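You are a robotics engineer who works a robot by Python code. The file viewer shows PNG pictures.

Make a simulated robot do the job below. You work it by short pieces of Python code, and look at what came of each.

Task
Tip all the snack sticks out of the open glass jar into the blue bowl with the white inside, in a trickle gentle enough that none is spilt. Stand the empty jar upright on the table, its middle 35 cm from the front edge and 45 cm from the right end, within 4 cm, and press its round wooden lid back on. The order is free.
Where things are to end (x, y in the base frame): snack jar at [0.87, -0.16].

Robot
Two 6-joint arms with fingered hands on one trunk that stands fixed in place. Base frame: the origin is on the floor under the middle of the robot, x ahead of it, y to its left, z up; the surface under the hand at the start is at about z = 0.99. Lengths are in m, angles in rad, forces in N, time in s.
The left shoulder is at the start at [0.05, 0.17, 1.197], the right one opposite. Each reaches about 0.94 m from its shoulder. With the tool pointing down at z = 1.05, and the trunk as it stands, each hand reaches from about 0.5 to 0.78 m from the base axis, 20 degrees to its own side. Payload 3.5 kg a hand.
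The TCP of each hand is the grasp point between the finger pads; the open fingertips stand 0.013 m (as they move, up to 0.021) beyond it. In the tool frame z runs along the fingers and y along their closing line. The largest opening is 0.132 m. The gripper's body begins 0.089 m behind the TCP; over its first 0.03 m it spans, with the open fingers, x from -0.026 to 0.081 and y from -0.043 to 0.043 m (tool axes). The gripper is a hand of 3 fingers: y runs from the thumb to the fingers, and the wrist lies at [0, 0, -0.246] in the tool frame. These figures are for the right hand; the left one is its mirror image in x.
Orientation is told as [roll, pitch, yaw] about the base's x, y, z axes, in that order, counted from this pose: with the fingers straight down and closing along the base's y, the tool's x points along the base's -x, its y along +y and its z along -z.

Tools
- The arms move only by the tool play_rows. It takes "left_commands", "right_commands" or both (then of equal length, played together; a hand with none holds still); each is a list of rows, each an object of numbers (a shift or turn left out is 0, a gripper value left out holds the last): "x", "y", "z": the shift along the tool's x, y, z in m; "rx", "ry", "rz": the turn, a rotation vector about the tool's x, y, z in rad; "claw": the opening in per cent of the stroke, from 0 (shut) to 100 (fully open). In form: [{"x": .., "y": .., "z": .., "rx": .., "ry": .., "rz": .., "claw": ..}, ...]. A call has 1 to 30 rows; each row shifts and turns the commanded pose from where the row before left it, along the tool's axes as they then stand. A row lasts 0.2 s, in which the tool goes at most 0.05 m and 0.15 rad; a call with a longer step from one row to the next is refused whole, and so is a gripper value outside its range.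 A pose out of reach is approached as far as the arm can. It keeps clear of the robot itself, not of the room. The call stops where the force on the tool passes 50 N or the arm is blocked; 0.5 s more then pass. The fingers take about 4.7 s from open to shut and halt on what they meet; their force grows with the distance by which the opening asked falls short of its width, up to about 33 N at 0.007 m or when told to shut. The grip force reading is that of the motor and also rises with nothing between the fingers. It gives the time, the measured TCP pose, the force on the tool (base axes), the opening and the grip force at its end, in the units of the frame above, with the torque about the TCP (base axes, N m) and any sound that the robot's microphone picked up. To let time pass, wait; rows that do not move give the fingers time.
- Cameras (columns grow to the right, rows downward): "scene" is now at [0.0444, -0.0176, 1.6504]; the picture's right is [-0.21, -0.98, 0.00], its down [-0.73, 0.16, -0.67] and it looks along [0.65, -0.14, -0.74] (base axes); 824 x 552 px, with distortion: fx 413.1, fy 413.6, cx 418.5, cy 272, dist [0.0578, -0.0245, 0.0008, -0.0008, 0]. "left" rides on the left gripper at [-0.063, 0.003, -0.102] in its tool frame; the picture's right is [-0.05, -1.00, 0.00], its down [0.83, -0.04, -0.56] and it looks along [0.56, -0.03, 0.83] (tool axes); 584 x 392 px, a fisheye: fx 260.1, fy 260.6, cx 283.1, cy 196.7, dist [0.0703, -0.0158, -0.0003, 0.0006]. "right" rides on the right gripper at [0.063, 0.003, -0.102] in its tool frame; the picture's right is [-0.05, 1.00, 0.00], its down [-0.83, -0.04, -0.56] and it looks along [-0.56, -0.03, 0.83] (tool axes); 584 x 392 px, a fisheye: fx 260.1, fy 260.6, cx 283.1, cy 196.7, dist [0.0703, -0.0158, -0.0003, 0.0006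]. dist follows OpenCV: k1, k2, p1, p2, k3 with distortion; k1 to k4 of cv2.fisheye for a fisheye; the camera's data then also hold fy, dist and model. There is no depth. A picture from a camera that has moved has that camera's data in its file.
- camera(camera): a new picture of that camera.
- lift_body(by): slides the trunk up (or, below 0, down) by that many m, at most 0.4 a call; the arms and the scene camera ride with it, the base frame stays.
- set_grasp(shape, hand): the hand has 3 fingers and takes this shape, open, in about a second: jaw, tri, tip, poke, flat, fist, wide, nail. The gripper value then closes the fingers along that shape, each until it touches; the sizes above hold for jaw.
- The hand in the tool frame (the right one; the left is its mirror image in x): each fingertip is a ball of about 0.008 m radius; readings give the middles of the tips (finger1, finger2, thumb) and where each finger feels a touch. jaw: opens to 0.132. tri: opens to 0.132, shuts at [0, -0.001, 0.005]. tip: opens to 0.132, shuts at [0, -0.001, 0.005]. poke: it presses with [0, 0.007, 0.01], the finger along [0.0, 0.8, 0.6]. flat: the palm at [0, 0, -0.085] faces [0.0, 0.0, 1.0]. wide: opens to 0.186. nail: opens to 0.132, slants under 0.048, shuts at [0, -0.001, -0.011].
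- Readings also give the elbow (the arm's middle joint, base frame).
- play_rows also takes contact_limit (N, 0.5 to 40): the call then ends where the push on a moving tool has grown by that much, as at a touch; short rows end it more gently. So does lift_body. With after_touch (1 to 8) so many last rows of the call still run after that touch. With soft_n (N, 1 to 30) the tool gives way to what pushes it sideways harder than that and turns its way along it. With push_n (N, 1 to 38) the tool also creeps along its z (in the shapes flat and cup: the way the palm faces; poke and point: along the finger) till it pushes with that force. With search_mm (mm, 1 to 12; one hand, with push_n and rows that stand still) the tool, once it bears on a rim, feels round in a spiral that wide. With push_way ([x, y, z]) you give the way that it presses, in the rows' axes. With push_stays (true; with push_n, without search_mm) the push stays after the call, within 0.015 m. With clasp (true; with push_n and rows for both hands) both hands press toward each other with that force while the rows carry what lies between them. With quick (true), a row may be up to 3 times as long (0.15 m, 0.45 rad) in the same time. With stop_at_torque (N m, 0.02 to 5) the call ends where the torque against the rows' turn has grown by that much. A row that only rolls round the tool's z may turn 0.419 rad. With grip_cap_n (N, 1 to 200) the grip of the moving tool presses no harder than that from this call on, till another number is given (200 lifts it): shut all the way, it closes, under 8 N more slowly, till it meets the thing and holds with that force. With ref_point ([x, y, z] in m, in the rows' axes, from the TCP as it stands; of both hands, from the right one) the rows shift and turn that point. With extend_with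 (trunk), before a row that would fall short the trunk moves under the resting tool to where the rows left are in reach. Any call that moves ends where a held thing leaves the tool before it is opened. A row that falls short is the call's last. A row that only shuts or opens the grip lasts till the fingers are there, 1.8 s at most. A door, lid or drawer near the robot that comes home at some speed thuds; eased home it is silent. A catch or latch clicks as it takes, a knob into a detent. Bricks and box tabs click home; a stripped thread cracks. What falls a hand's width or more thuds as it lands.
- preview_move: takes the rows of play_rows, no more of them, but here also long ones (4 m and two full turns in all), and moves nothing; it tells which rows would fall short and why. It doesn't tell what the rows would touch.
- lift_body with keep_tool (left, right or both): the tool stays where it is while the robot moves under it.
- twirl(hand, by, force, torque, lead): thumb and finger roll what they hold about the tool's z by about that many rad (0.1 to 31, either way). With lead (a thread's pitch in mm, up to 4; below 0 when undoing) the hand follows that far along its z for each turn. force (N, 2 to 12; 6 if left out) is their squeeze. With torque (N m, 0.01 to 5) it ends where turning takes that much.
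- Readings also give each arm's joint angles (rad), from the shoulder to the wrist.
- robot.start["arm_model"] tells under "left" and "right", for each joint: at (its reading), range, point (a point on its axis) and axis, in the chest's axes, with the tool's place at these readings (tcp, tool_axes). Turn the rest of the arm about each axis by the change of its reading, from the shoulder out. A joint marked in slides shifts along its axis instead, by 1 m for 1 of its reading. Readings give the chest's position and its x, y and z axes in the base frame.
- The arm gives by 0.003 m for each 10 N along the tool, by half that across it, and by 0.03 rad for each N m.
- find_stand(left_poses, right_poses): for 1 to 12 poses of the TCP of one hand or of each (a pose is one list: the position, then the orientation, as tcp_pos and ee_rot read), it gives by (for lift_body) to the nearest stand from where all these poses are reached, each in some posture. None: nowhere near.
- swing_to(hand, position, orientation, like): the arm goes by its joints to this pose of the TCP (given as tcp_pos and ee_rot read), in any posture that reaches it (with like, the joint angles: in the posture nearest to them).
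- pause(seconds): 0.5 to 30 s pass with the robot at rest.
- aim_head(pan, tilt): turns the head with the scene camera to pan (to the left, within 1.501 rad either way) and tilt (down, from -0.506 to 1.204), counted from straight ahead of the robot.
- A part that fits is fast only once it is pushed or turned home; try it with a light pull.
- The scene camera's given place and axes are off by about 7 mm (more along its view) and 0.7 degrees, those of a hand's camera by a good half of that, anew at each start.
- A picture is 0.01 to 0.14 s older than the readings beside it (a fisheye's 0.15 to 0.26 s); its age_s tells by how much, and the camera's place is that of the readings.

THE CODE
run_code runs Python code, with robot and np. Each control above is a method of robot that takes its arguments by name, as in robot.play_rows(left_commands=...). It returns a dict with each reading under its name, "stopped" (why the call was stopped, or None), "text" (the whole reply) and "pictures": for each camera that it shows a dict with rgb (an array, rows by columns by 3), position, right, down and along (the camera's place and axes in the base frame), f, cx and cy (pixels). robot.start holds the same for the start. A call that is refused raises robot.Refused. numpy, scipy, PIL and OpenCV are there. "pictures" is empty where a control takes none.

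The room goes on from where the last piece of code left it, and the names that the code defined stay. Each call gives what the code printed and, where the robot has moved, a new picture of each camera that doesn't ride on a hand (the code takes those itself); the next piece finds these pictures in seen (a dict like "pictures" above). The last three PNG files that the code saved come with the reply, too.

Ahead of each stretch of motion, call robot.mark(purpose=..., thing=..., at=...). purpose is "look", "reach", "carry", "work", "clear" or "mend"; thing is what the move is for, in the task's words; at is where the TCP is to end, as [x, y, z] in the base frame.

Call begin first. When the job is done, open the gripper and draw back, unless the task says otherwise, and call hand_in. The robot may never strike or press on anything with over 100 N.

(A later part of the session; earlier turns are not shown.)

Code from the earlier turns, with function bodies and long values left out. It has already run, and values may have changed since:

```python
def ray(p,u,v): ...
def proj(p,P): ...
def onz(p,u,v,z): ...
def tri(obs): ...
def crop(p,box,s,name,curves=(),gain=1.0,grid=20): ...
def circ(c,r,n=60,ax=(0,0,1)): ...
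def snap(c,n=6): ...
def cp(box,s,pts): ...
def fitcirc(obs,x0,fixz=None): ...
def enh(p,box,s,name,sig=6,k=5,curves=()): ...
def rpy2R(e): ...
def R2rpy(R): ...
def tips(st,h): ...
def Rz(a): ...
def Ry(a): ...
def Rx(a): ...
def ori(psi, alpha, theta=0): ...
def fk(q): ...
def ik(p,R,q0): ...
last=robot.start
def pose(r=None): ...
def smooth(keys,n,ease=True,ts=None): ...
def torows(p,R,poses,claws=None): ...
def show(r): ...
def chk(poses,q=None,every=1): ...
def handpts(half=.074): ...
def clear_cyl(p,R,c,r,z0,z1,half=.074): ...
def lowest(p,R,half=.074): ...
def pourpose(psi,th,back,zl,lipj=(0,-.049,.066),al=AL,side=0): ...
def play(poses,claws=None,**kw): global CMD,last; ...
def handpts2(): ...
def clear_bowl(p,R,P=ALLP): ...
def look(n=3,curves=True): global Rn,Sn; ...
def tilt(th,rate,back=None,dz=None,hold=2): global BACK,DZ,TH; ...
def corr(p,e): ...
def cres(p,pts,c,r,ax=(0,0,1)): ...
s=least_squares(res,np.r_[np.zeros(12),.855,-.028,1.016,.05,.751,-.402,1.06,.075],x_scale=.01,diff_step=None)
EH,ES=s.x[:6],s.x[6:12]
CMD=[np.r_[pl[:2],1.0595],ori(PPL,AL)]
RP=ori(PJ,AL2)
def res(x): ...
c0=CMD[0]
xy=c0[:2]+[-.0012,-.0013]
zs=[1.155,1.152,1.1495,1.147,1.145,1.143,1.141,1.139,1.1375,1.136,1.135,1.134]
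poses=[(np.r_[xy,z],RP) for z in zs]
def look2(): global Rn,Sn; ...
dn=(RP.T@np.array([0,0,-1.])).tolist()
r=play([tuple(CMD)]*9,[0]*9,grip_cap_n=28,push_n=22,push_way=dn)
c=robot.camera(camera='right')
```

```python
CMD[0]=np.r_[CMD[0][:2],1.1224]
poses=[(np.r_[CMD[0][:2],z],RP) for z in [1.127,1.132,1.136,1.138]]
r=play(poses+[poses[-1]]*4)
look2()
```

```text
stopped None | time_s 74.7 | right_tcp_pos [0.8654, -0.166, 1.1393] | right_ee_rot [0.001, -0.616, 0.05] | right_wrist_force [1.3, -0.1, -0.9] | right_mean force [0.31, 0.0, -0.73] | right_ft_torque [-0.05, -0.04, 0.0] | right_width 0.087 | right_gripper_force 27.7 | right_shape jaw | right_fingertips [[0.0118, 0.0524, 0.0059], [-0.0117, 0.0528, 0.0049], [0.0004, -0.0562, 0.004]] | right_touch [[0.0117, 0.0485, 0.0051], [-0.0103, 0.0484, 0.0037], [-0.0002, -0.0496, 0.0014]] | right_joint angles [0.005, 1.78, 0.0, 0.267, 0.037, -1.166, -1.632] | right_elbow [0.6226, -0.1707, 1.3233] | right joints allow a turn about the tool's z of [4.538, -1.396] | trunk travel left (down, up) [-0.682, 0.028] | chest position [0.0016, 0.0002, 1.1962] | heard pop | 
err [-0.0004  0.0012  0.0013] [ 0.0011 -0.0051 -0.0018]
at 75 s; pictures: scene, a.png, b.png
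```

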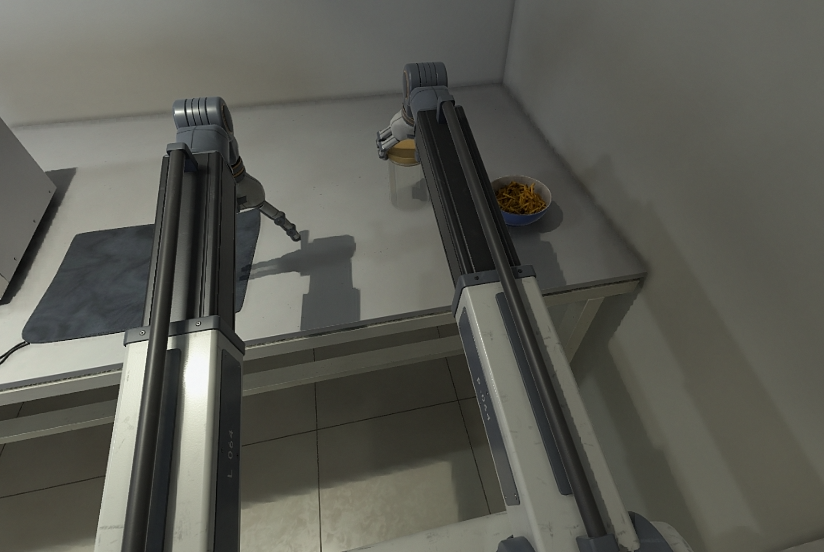

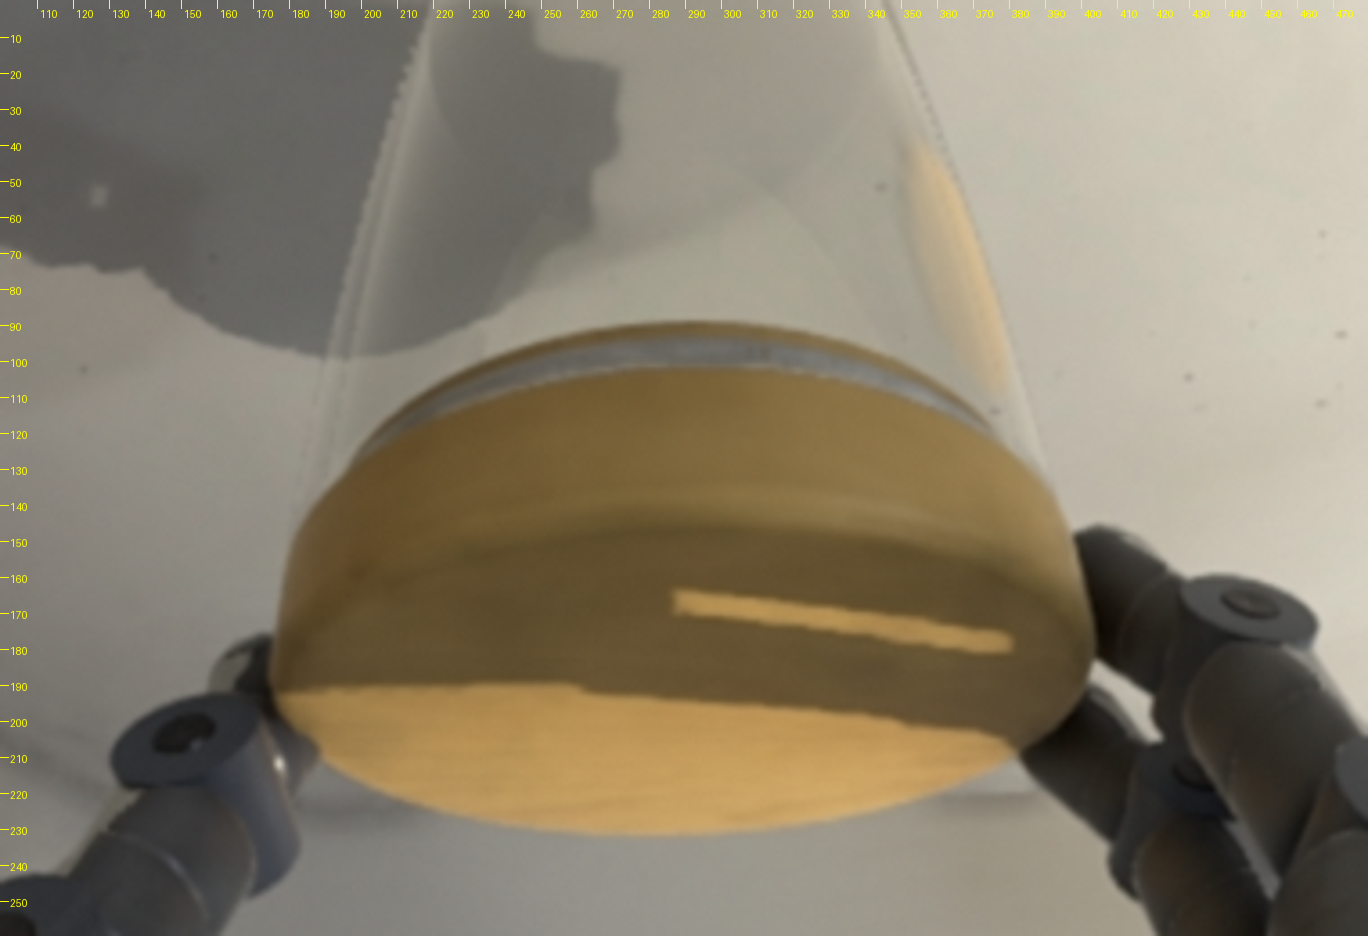

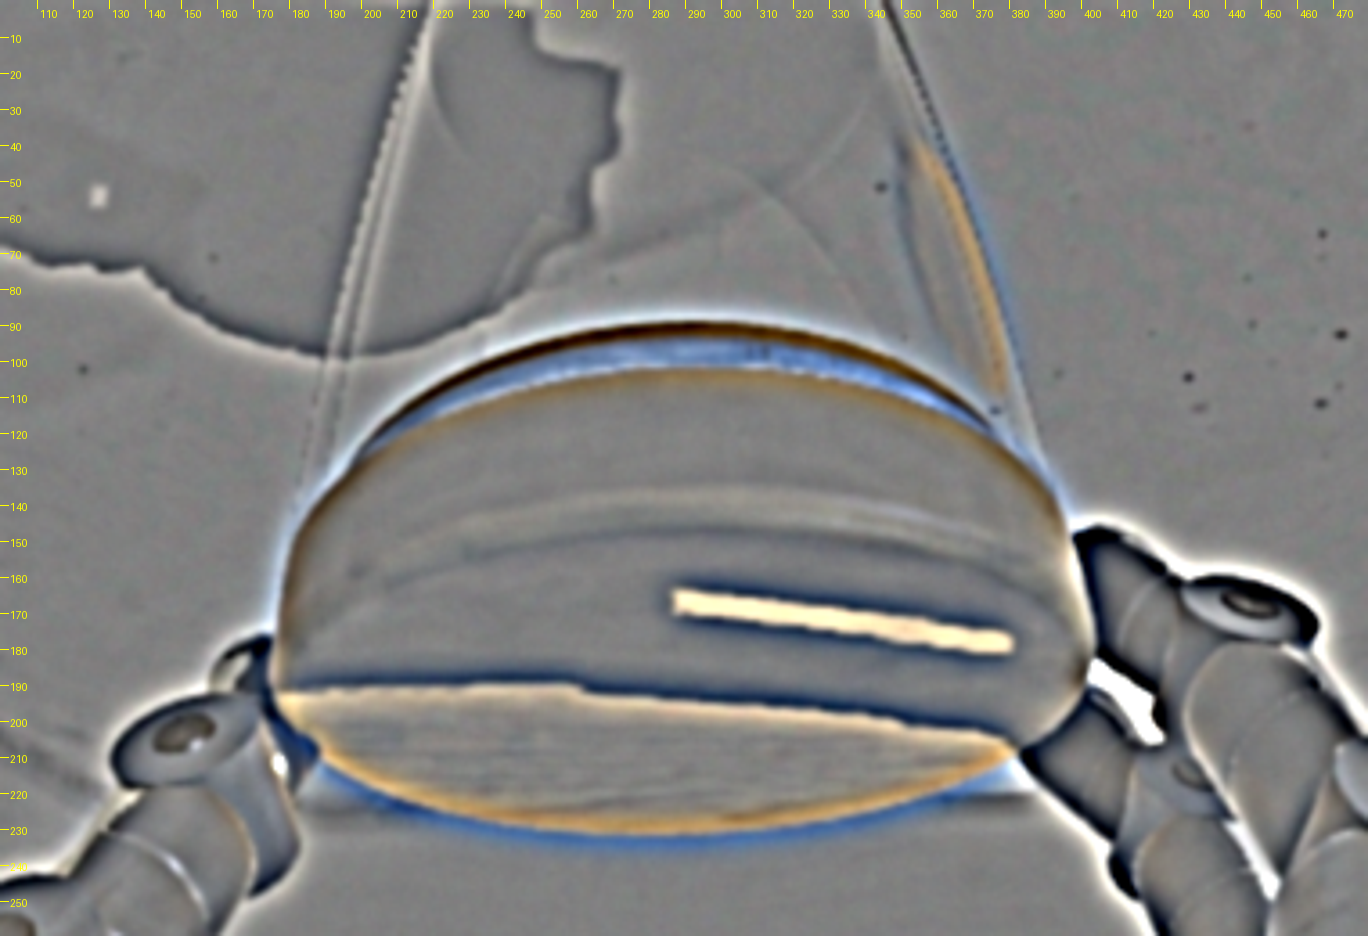

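```python
robot.mark(purpose='mend',thing='round wooden lid',at=[.865,-.166,1.135])
xy=CMD[0][:2].copy()
zs=[1.142,1.149,1.156,1.160,1.160,1.156,1.151,1.147,1.143,1.140,1.1375,1.1355,1.134]
r=play([(np.r_[xy,z],RP) for z in zs],contact_limit=10)
for z in [1.131,1.128,1.124,1.118]:
    if r['stopped']:break
    z0=CMD[0][2]
    r=play([(np.r_[xy,(z+z0)/2],RP),(np.r_[xy,z],RP)])
look2()
```

```text
stopped None | time_s 77.8 | right_tcp_pos [0.8659, -0.1659, 1.1355] | right_ee_rot [0.003, -0.616, 0.05] | right_wrist_force [-0.1, 0.0, 3.8] | right_ft_torque [-0.01, 0.04, 0.0] | right_width 0.087 | right_gripper_force 27.9 | right_shape jaw | right_fingertips [[0.0118, 0.0524, 0.0059], [-0.0117, 0.0528, 0.0049], [0.0, -0.0554, 0.0037]] | right_touch [[0.011, 0.048, 0.0052], [-0.0103, 0.0485, 0.0039], [-0.0007, -0.0506, 0.0012]] | right_joint angles [0.007, 1.778, 0.0, 0.267, 0.038, -1.161, -1.634] | right_elbow [0.626, -0.1721, 1.3171] | right joints allow a turn about the tool's z of [4.538, -1.222] | trunk travel left (down, up) [-0.682, 0.028] | chest position [0.0011, 0.0005, 1.1962] | 
err [0.0001 0.0013 0.0015] [ 0.0027 -0.005  -0.0006]
stopped None | time_s 78.3 | right_tcp_pos [0.8658, -0.1659, 1.1351] | right_ee_rot [0.003, -0.618, 0.051] | right_wrist_force [0.4, 1.7, 8.0] | right_ft_torque [0.02, 0.01, 0.04] | right_width 0.087 | right_gripper_force 28.4 | right_shape jaw | right_fingertips [[0.0118, 0.0524, 0.0059], [-0.0117, 0.0528, 0.0049], [0.0, -0.0554, 0.0037]] | right_touch [[0.0111, 0.0487, 0.0047], [-0.01, 0.0479, 0.0042], [0.0001, -0.0496, 0.0018]] | right_joint angles [0.007, 1.777, 0.0, 0.267, 0.038, -1.157, -1.634] | right_elbow [0.6282, -0.1724, 1.3172] | right joints allow a turn about the tool's z of [4.538, -1.222] | trunk travel left (down, up)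 [-0.682, 0.028] | chest position [0.0011, -0.0006, 1.1956] | 
err [-0.      0.0013  0.0041] [ 0.0028 -0.007   0.0004]
stopped None | time_s 78.9 | right_tcp_pos [0.8661, -0.1665, 1.1341] | right_ee_rot [0.0, -0.623, 0.052] | right_wrist_force [0.9, -0.9, 12.4] | right_ft_torque [0.0, 0.01, 0.02] | right_width 0.087 | right_gripper_force 28.1 | right_shape jaw | right_fingertips [[0.0118, 0.0524, 0.0059], [-0.0117, 0.0528, 0.0049], [0.0, -0.0554, 0.0037]] | right_touch [[0.0111, 0.0472, 0.0057], [-0.0097, 0.0476, 0.0039], [-0.0004, -0.0501, 0.0003]] | right_joint angles [0.007, 1.773, 0.0, 0.265, 0.038, -1.152, -1.634] | right_elbow [0.6227, -0.1742, 1.3132] | right joints allow a turn about the tool's z of [4.538, -1.222] | trunk travel left (down, up) [-0.682, 0.028] | chest position [0.0008, -0.0007, 1.1956] | heard snap | 
err [0.0003 0.0007 0.0061] [ 0.0006 -0.0121 -0.0004]
stopped None | time_s 79.5 | right_tcp_pos [0.8657, -0.1665, 1.1338] | right_ee_rot [0.0, -0.625, 0.052] | right_wrist_force [1.5, 0.5, 17.1] | right_ft_torque [-0.01, 0.04, 0.06] | right_width 0.0869 | right_gripper_force 28.2 | right_shape jaw | right_fingertips [[0.0118, 0.0524, 0.0059], [-0.0117, 0.0528, 0.0049], [-0.0006, -0.0558, 0.0046]] | right_touch [[0.0114, 0.0477, 0.0052], [-0.0099, 0.0482, 0.004], [0.0005, -0.0497, 0.0016]] | right_joint angles [0.007, 1.772, 0.0, 0.265, 0.038, -1.147, -1.634] | right_elbow [0.622, -0.1738, 1.3147] | right joints allow a turn about the tool's z of [4.538, -1.222] | trunk travel left (down, up) [-0.682, 0.028] | chest position [0.0001, 0.0002, 1.1973] | 
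err [-0.0001  0.0007  0.0098] [ 0.0007 -0.0141 -0.0004]
stopped None | time_s 80.3 | right_tcp_pos [0.8662, -0.1677, 1.1311] | right_ee_rot [0.006, -0.629, 0.048] | right_wrist_force [2.1, -1.0, 22.9] | right_ft_torque [0.12, 0.02, 0.02] | right_width 0.0861 | right_gripper_force 27.3 | right_shape jaw | right_fingertips [[0.0118, 0.0524, 0.0059], [-0.0117, 0.0528, 0.0049], [-0.0006, -0.0558, 0.0046]] | right_touch [[0.0095, 0.0481, 0.0052], [-0.0098, 0.0482, 0.0042], [-0.0002, -0.0505, 0.001]] | right_joint angles [0.009, 1.766, 0.0, 0.265, 0.042, -1.14, -1.635] | right_elbow [0.6229, -0.1737, 1.3106] | right joints allow a turn about the tool's z of [4.538, -1.222] | trunk travel left (down, up) [-0.682, 0.028] | chest position [-0.0009, 0.0001, 1.197] | 
err [ 0.0004 -0.0005  0.0131] [ 0.0058 -0.0179 -0.0009]
at 80 s; pictures: scene, a.png, b.png
```

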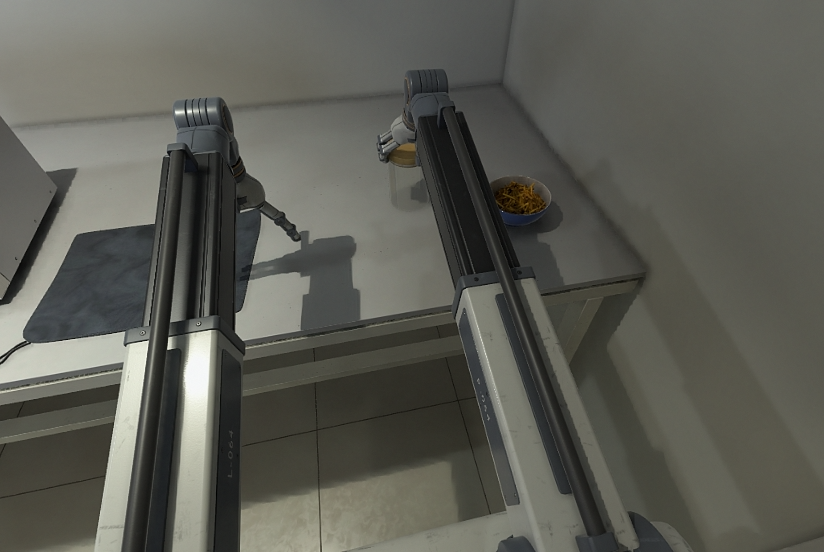

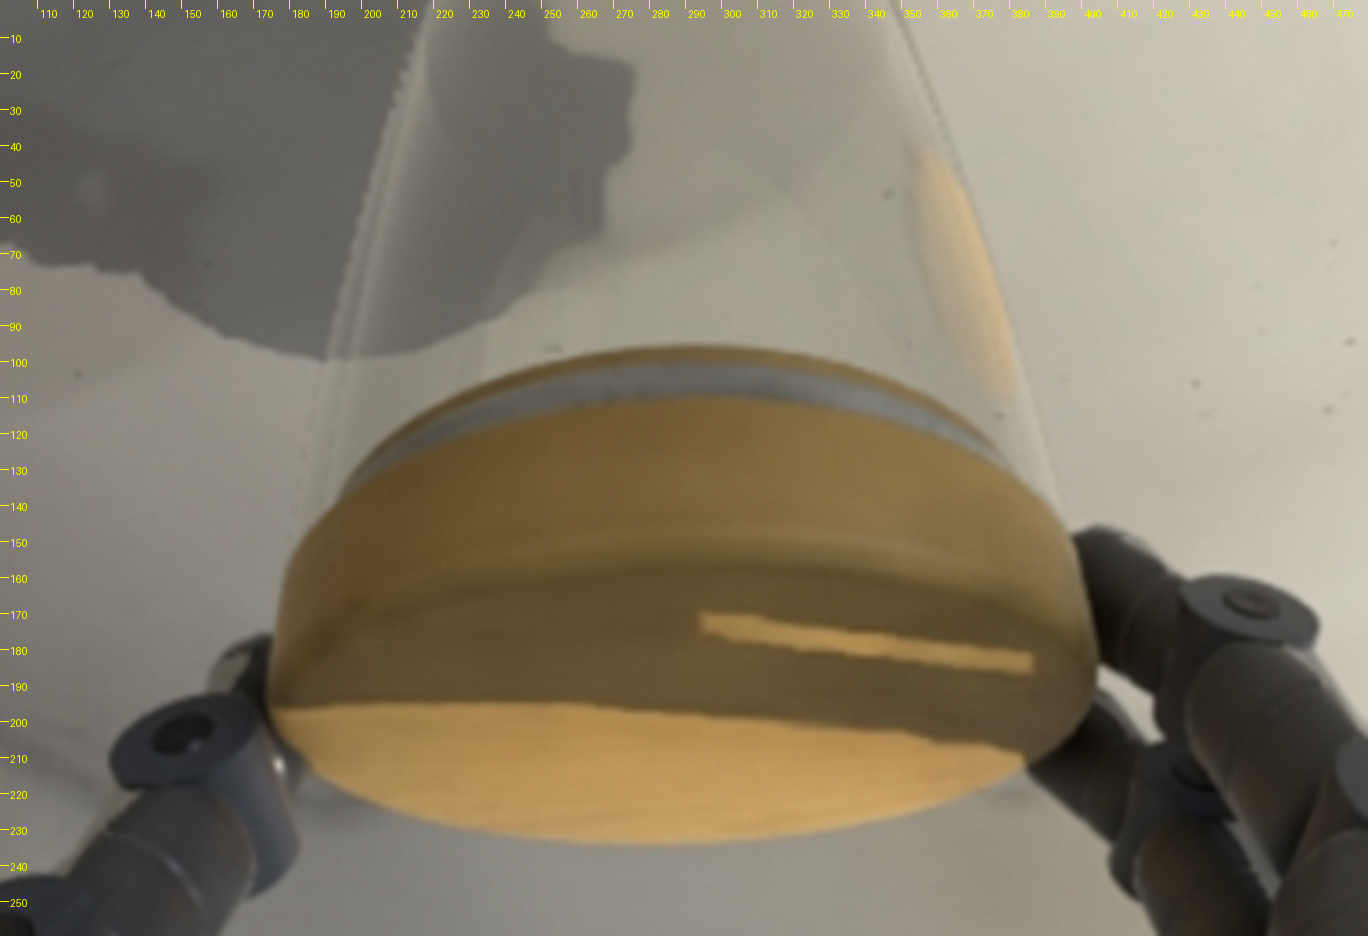

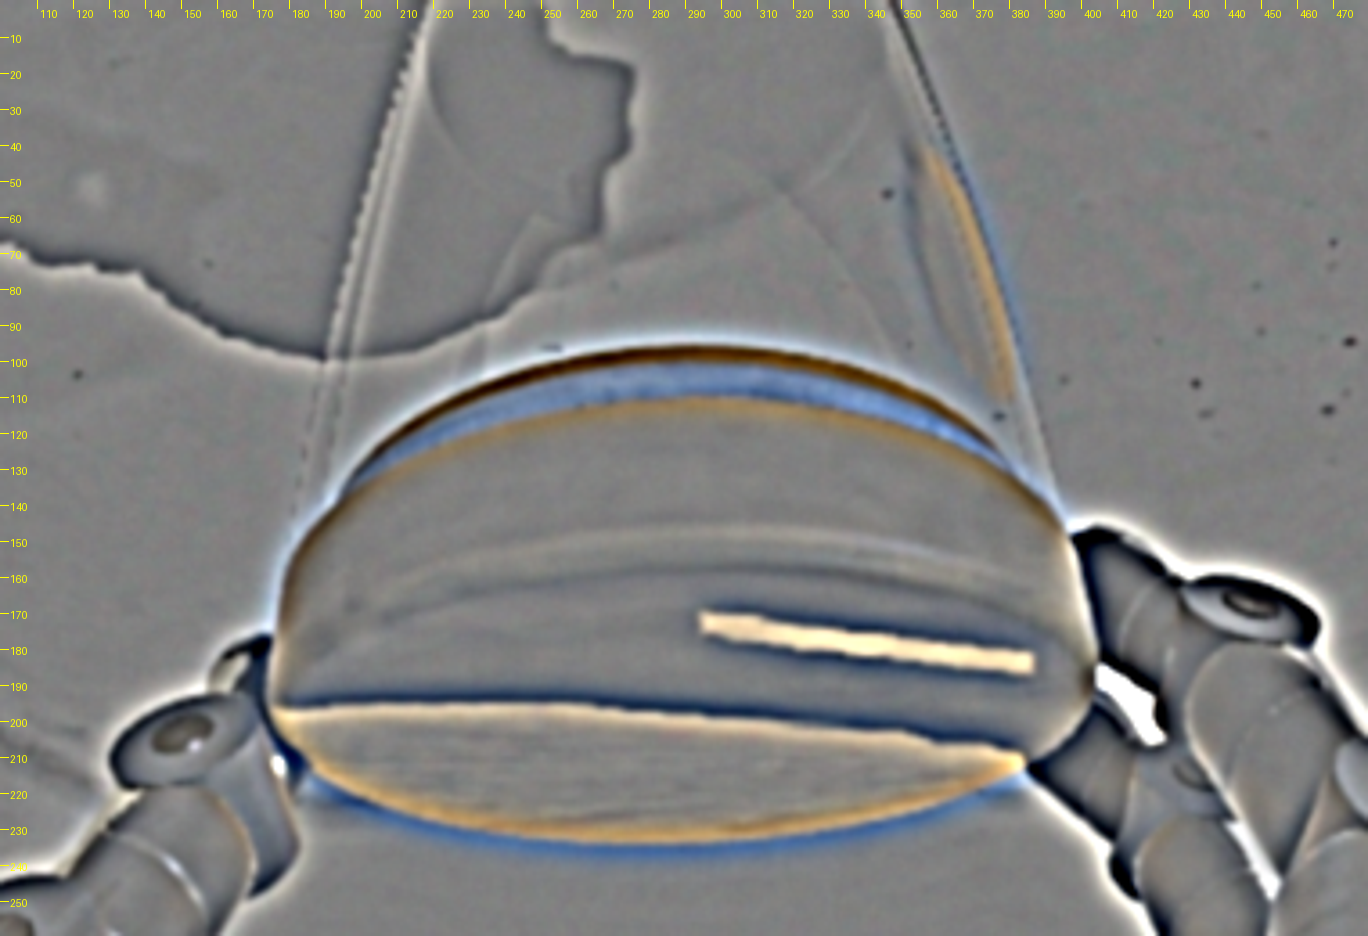

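```python
robot.mark(purpose='work',thing='round wooden lid',at=[.865,-.166,1.135])
poses=[(np.r_[xy,z],RP) for z in [1.121,1.124,1.127,1.129,1.1305,1.1315]]
r=play(poses+[poses[-1]]*3)
```

```text
stopped None | time_s 82.1 | right_tcp_pos [0.8658, -0.1665, 1.1316] | right_ee_rot [0.006, -0.615, 0.051] | right_wrist_force [-0.5, 0.1, 1.8] | right_mean force [-0.33, -0.27, 2.21] | right_ft_torque [0.05, 0.03, 0.03] | right_width 0.0861 | right_gripper_force 28.2 | right_shape jaw | right_fingertips [[0.0118, 0.0524, 0.0059], [-0.0117, 0.0528, 0.0049], [-0.0006, -0.0558, 0.0046]] | right_touch [[0.0101, 0.0486, 0.005], [-0.0098, 0.0485, 0.004], [-0.0003, -0.0503, 0.0009]] | right_joint angles [0.007, 1.772, 0.0, 0.265, 0.04, -1.157, -1.634] | right_elbow [0.6248, -0.1753, 1.3128] | right joints allow a turn about the tool's z of [4.538, -1.222] | trunk travel left (down, up) [-0.682, 0.028] | chest position [0.0017, -0.001, 1.1976] | 
err [-0.      0.0007  0.0001] [ 0.0051 -0.0039  0.0021]
at 82 s; pictures: scene
```

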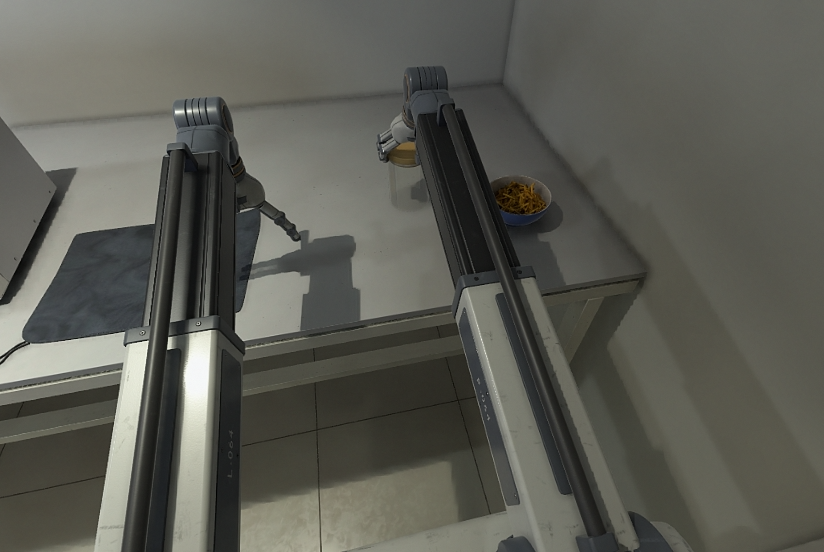

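```python
poses=[(np.r_[xy,z],RP) for z in [1.1323,1.1330,1.1335,1.1339]]
r=play(poses+[poses[-1]]*4)
```

```text
stopped None | time_s 83.8 | right_tcp_pos [0.8666, -0.1666, 1.1331] | right_ee_rot [-0.001, -0.617, 0.053] | right_wrist_force [1.5, 0.2, -1.9] | right_mean force [0.15, -0.14, -2.19] | right_ft_torque [-0.02, -0.02, -0.01] | right_width 0.0861 | right_gripper_force 28.1 | right_shape jaw | right_fingertips [[0.0118, 0.052, 0.0053], [-0.0117, 0.0528, 0.0049], [0.0001, -0.0548, 0.004]] | right_touch [[0.01, 0.0478, 0.0027], [-0.0097, 0.048, 0.0035], [-0.0001, -0.0507, 0.0009]] | right_joint angles [0.005, 1.775, 0.0, 0.265, 0.037, -1.159, -1.632] | right_elbow [0.6241, -0.1718, 1.3164] | right joints allow a turn about the tool's z of [4.538, -1.222] | trunk travel left (down, up) [-0.682, 0.028] | chest position [0.0022, -0.001, 1.1976] | heard pop | 
err [ 0.0008  0.0006 -0.0008] [-0.0005 -0.0062  0.0001]
at 84 s; pictures: scene
```

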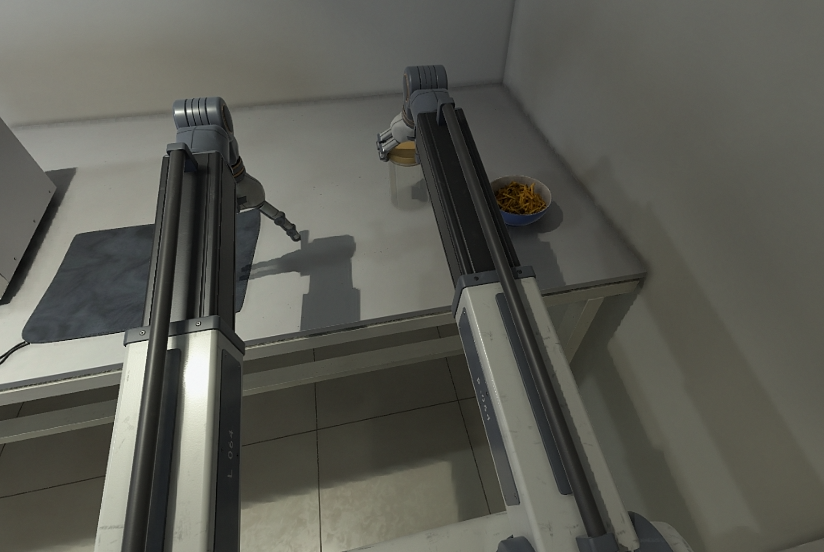

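```python
robot.mark(purpose='mend',thing='round wooden lid',at=[.865,-.166,1.131])
poses=[(np.r_[xy,z],RP) for z in [1.132,1.130,1.128,1.126,1.124,1.1225]]
r=play(poses+[poses[-1]]*2)
look2()
```

```text
stopped None | time_s 85.5 | right_tcp_pos [0.8646, -0.167, 1.1314] | right_ee_rot [0.002, -0.628, 0.053] | right_wrist_force [2.5, 0.5, 15.8] | right_mean force [2.95, 0.73, 15.16] | right_ft_torque [-0.02, 0.01, 0.01] | right_width 0.086 | right_gripper_force 28.1 | right_shape jaw | right_fingertips [[0.0118, 0.052, 0.0053], [-0.0117, 0.0528, 0.0049], [0.0001, -0.0548, 0.004]] | right_touch [[0.01, 0.0472, 0.004], [-0.0102, 0.048, 0.0048], [0.0004, -0.0501, 0.0012]] | right_joint angles [0.007, 1.77, 0.0, 0.264, 0.04, -1.143, -1.635] | right_elbow [0.6241, -0.1755, 1.3125] | right joints allow a turn about the tool's z of [4.538, -1.222] | trunk travel left (down, up) [-0.682, 0.028] | chest position [0.0009, 0.0, 1.1963] | heard snap | 
err [-0.0012  0.0002  0.0089] [ 0.0025 -0.017   0.0018]
at 86 s; pictures: scene, a.png, b.png
```

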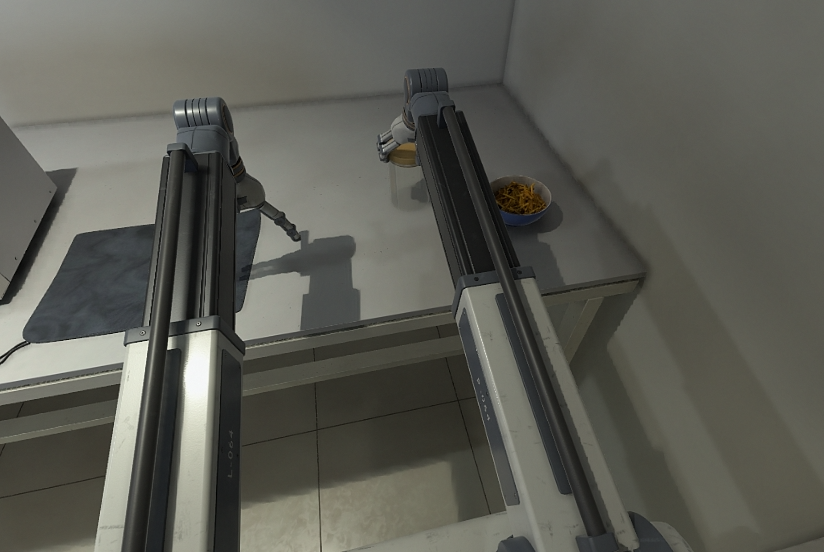

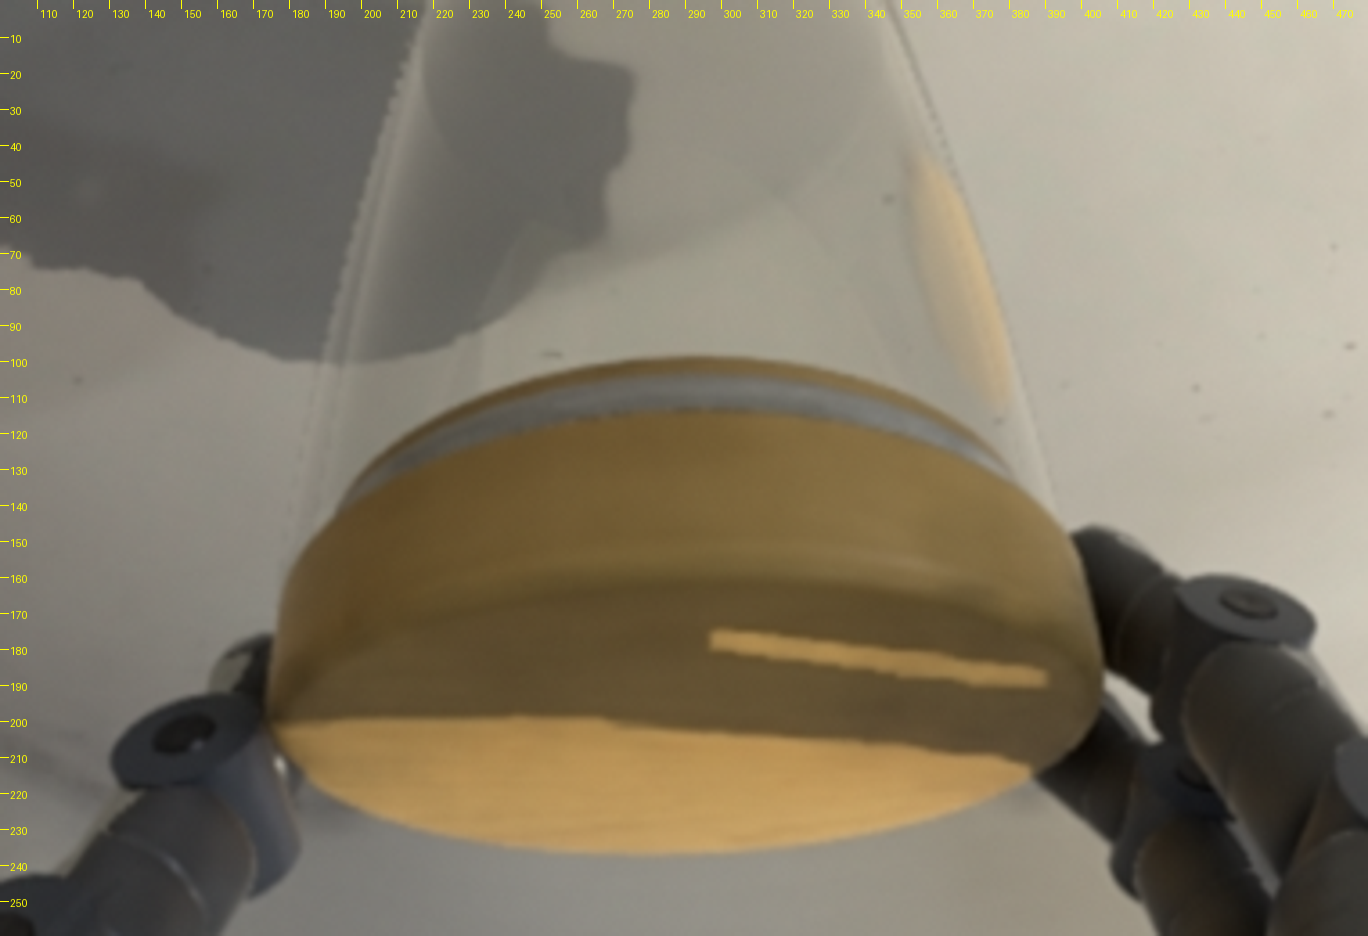

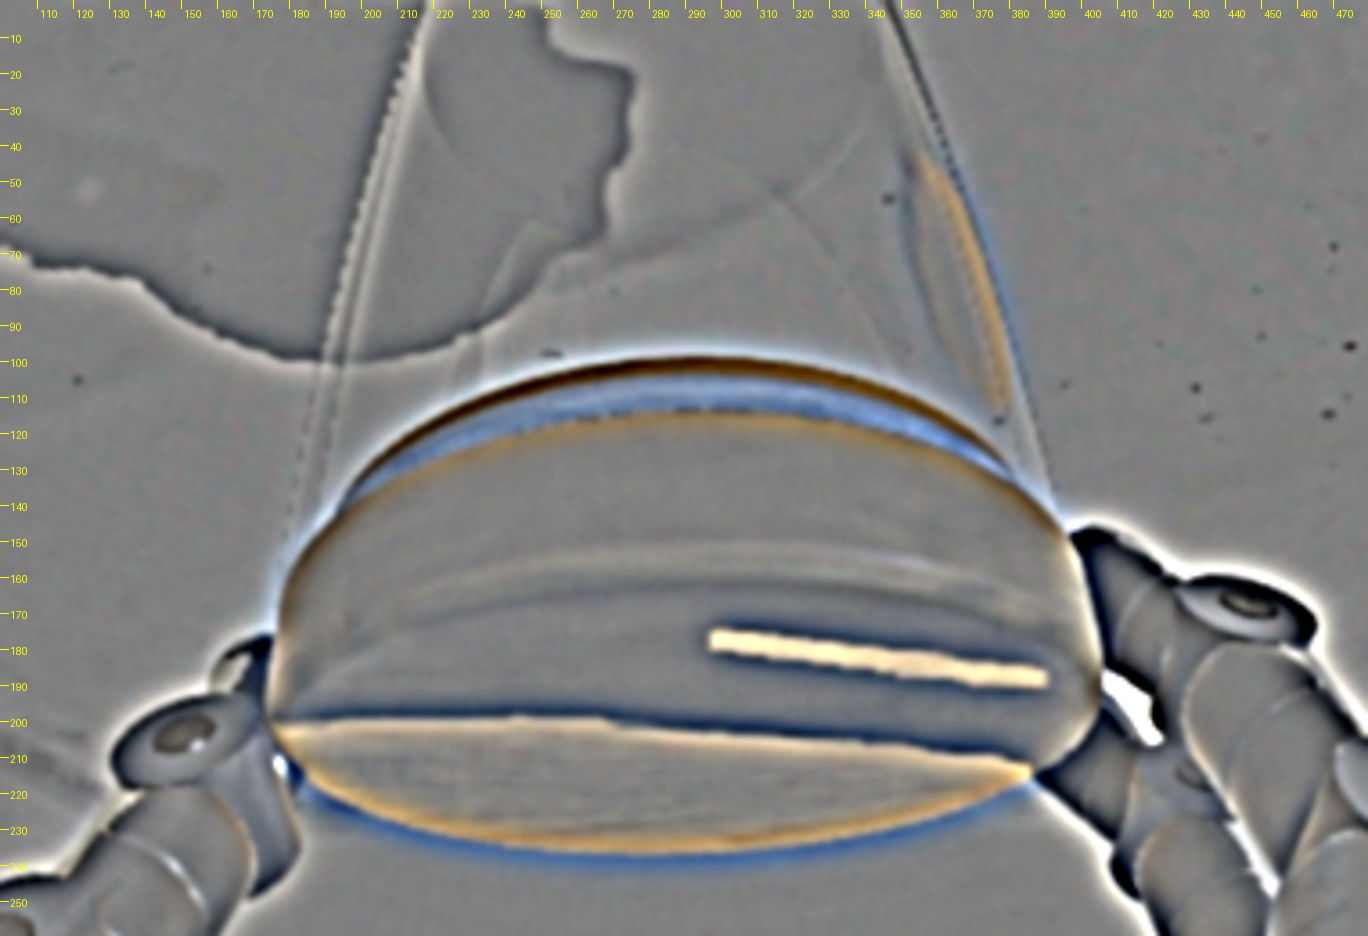

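```python
robot.mark(purpose='clear',thing='round wooden lid',at=[.76,-.175,1.19])
poses=[(np.r_[xy,z],RP) for z in [1.1255,1.128,1.128]]
r=play(poses,[None,None,96])
look2()
```

```text
stopped None | time_s 87.4 | right_tcp_pos [0.8639, -0.1675, 1.1287] | right_ee_rot [0.003, -0.616, 0.051] | right_wrist_force [0.2, 0.3, 0.4] | right_ft_torque [-0.01, -0.01, 0.01] | right_width 0.1252 | right_gripper_force 0.0 | right_shape jaw | right_fingertips [[0.0123, 0.0713, 0.0046], [-0.012, 0.0716, 0.0056], [0.0003, -0.0723, 0.0047]] | right_joint angles [0.005, 1.768, 0.0, 0.264, 0.038, -1.152, -1.632] | right_elbow [0.6238, -0.173, 1.3107] | right joints allow a turn about the tool's z of [4.538, -1.396] | trunk travel left (down, up) [-0.682, 0.028] | chest position [0.0004, -0.0007, 1.1967] | 
err [-0.0019 -0.0003  0.0007] [ 0.0027 -0.005   0.0004]
at 87 s; pictures: scene, a.png, b.png
```

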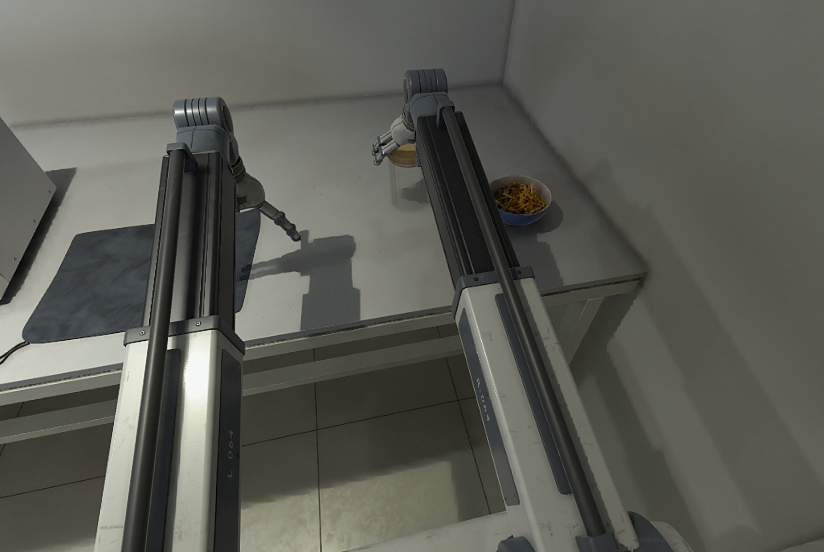

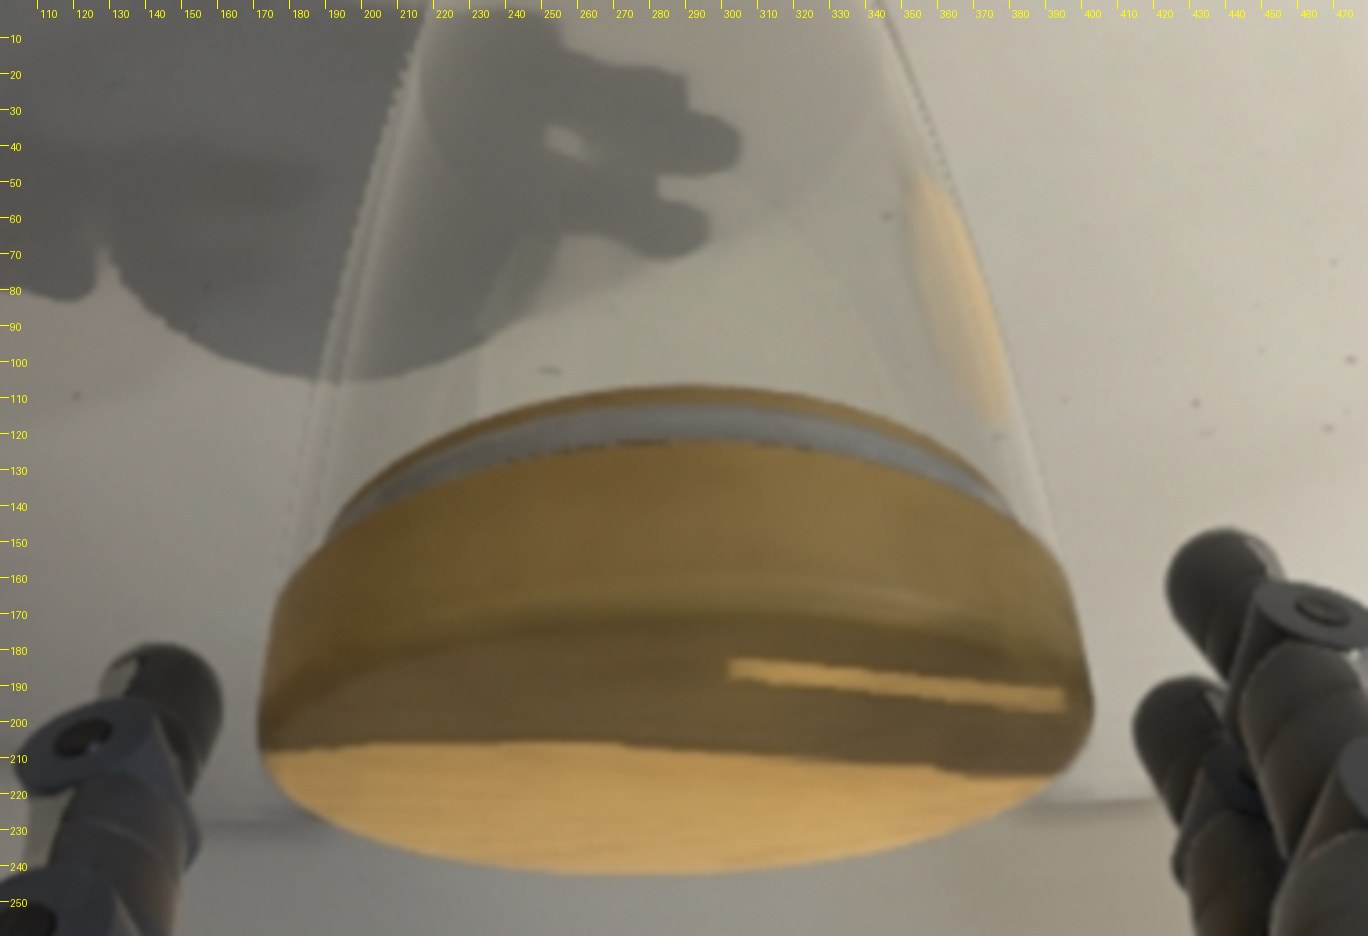

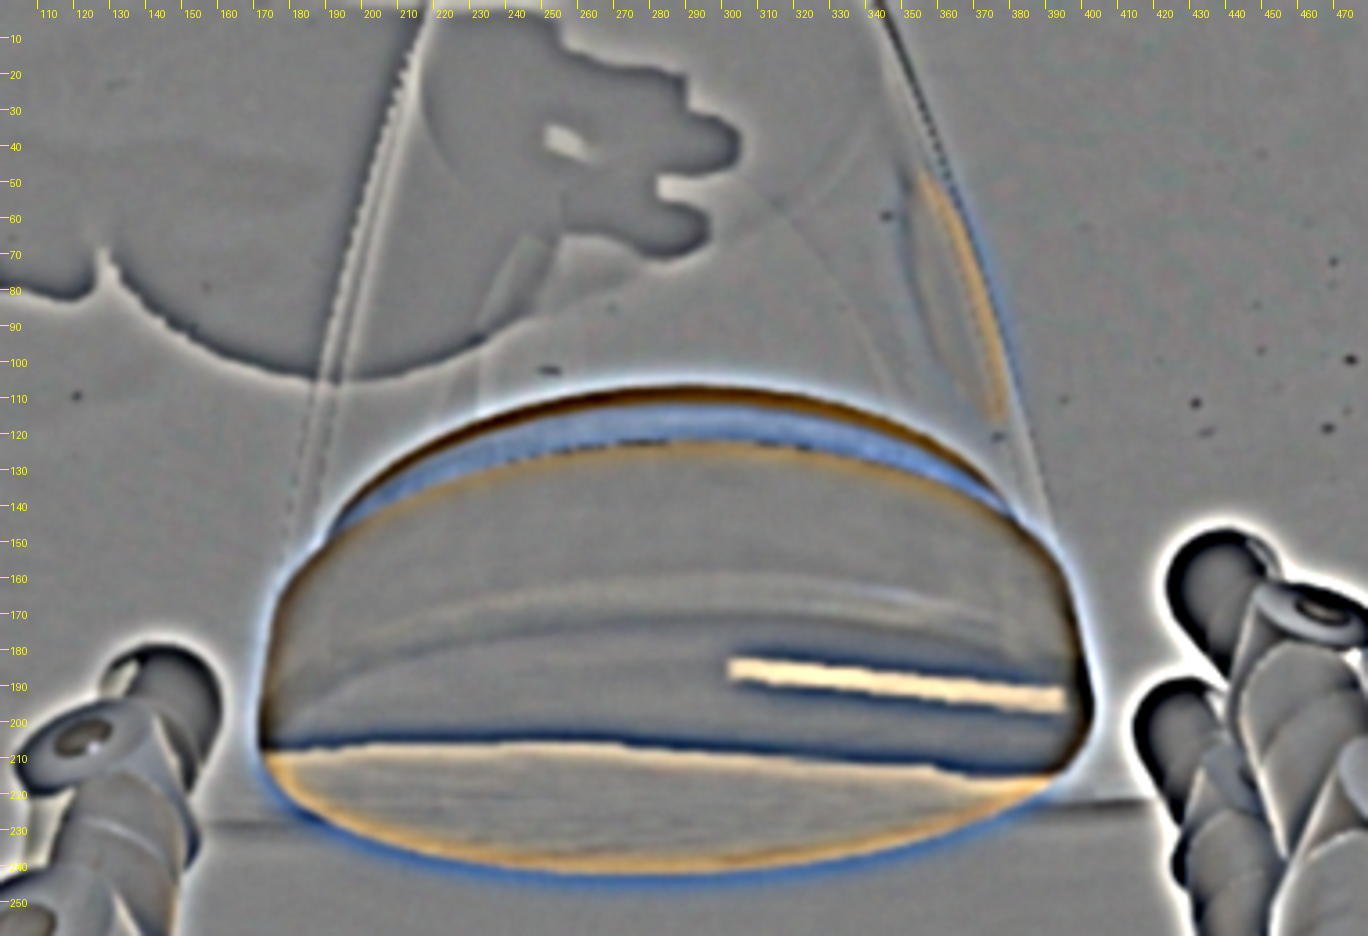

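```python
c0=CMD[0]
robot.mark(purpose='clear',thing='snack jar with its lid',at=[.70,-.175,1.155])
K=smooth([c0,[c0[0]-.06,c0[1]-.003,1.148],[.70,-.175,1.155]],9,ts=[0,.4,1])
r=play([(k,RP) for k in K],[100]*9)
Rn=snap('right',6);Sn=snap('scene',3)
crop(Rn,(0,0,584,392),2.4,'a.png',[],gain=1.5)
jc=[(circ((.868,-.166,z),.05,90),c) for z,c in [(.992,'red'),(1.141,'lime')]]
crop(corr(Sn,ES),(330,90,670,330),4.2,'b.png',jc+[(circ(s.x[16:19],s.x[19],60),'red')],gain=1.6)
crop(Rn,(210,90,360,260),6,'c.png',[],gain=1.5)
```

```text
stopped None | time_s 89.6 | right_tcp_pos [0.6971, -0.1741, 1.1553] | right_ee_rot [0.003, -0.616, 0.051] | right_wrist_force [1.0, 0.0, -0.7] | right_ft_torque [-0.04, 0.02, 0.0] | right_width 0.1298 | right_gripper_force 0.0 | right_shape jaw | right_fingertips [[0.0113, 0.0744, 0.0048], [-0.0119, 0.073, 0.0058], [0.0003, -0.0747, 0.0031]] | right_joint angles [0.024, 1.878, 0.0, 0.11, 0.047, -1.262, -1.646] | right_elbow [0.4581, -0.1809, 1.3262] | right joints allow a turn about the tool's z of [4.538, -1.222] | trunk travel left (down, up) [-0.682, 0.028] | chest position [0.0002, -0.0007, 1.1967] | 
err [-0.0029  0.0009  0.0003] [ 0.0027 -0.005   0.0004]
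at 90 s; pictures: scene, a.png, b.png, c.png
```

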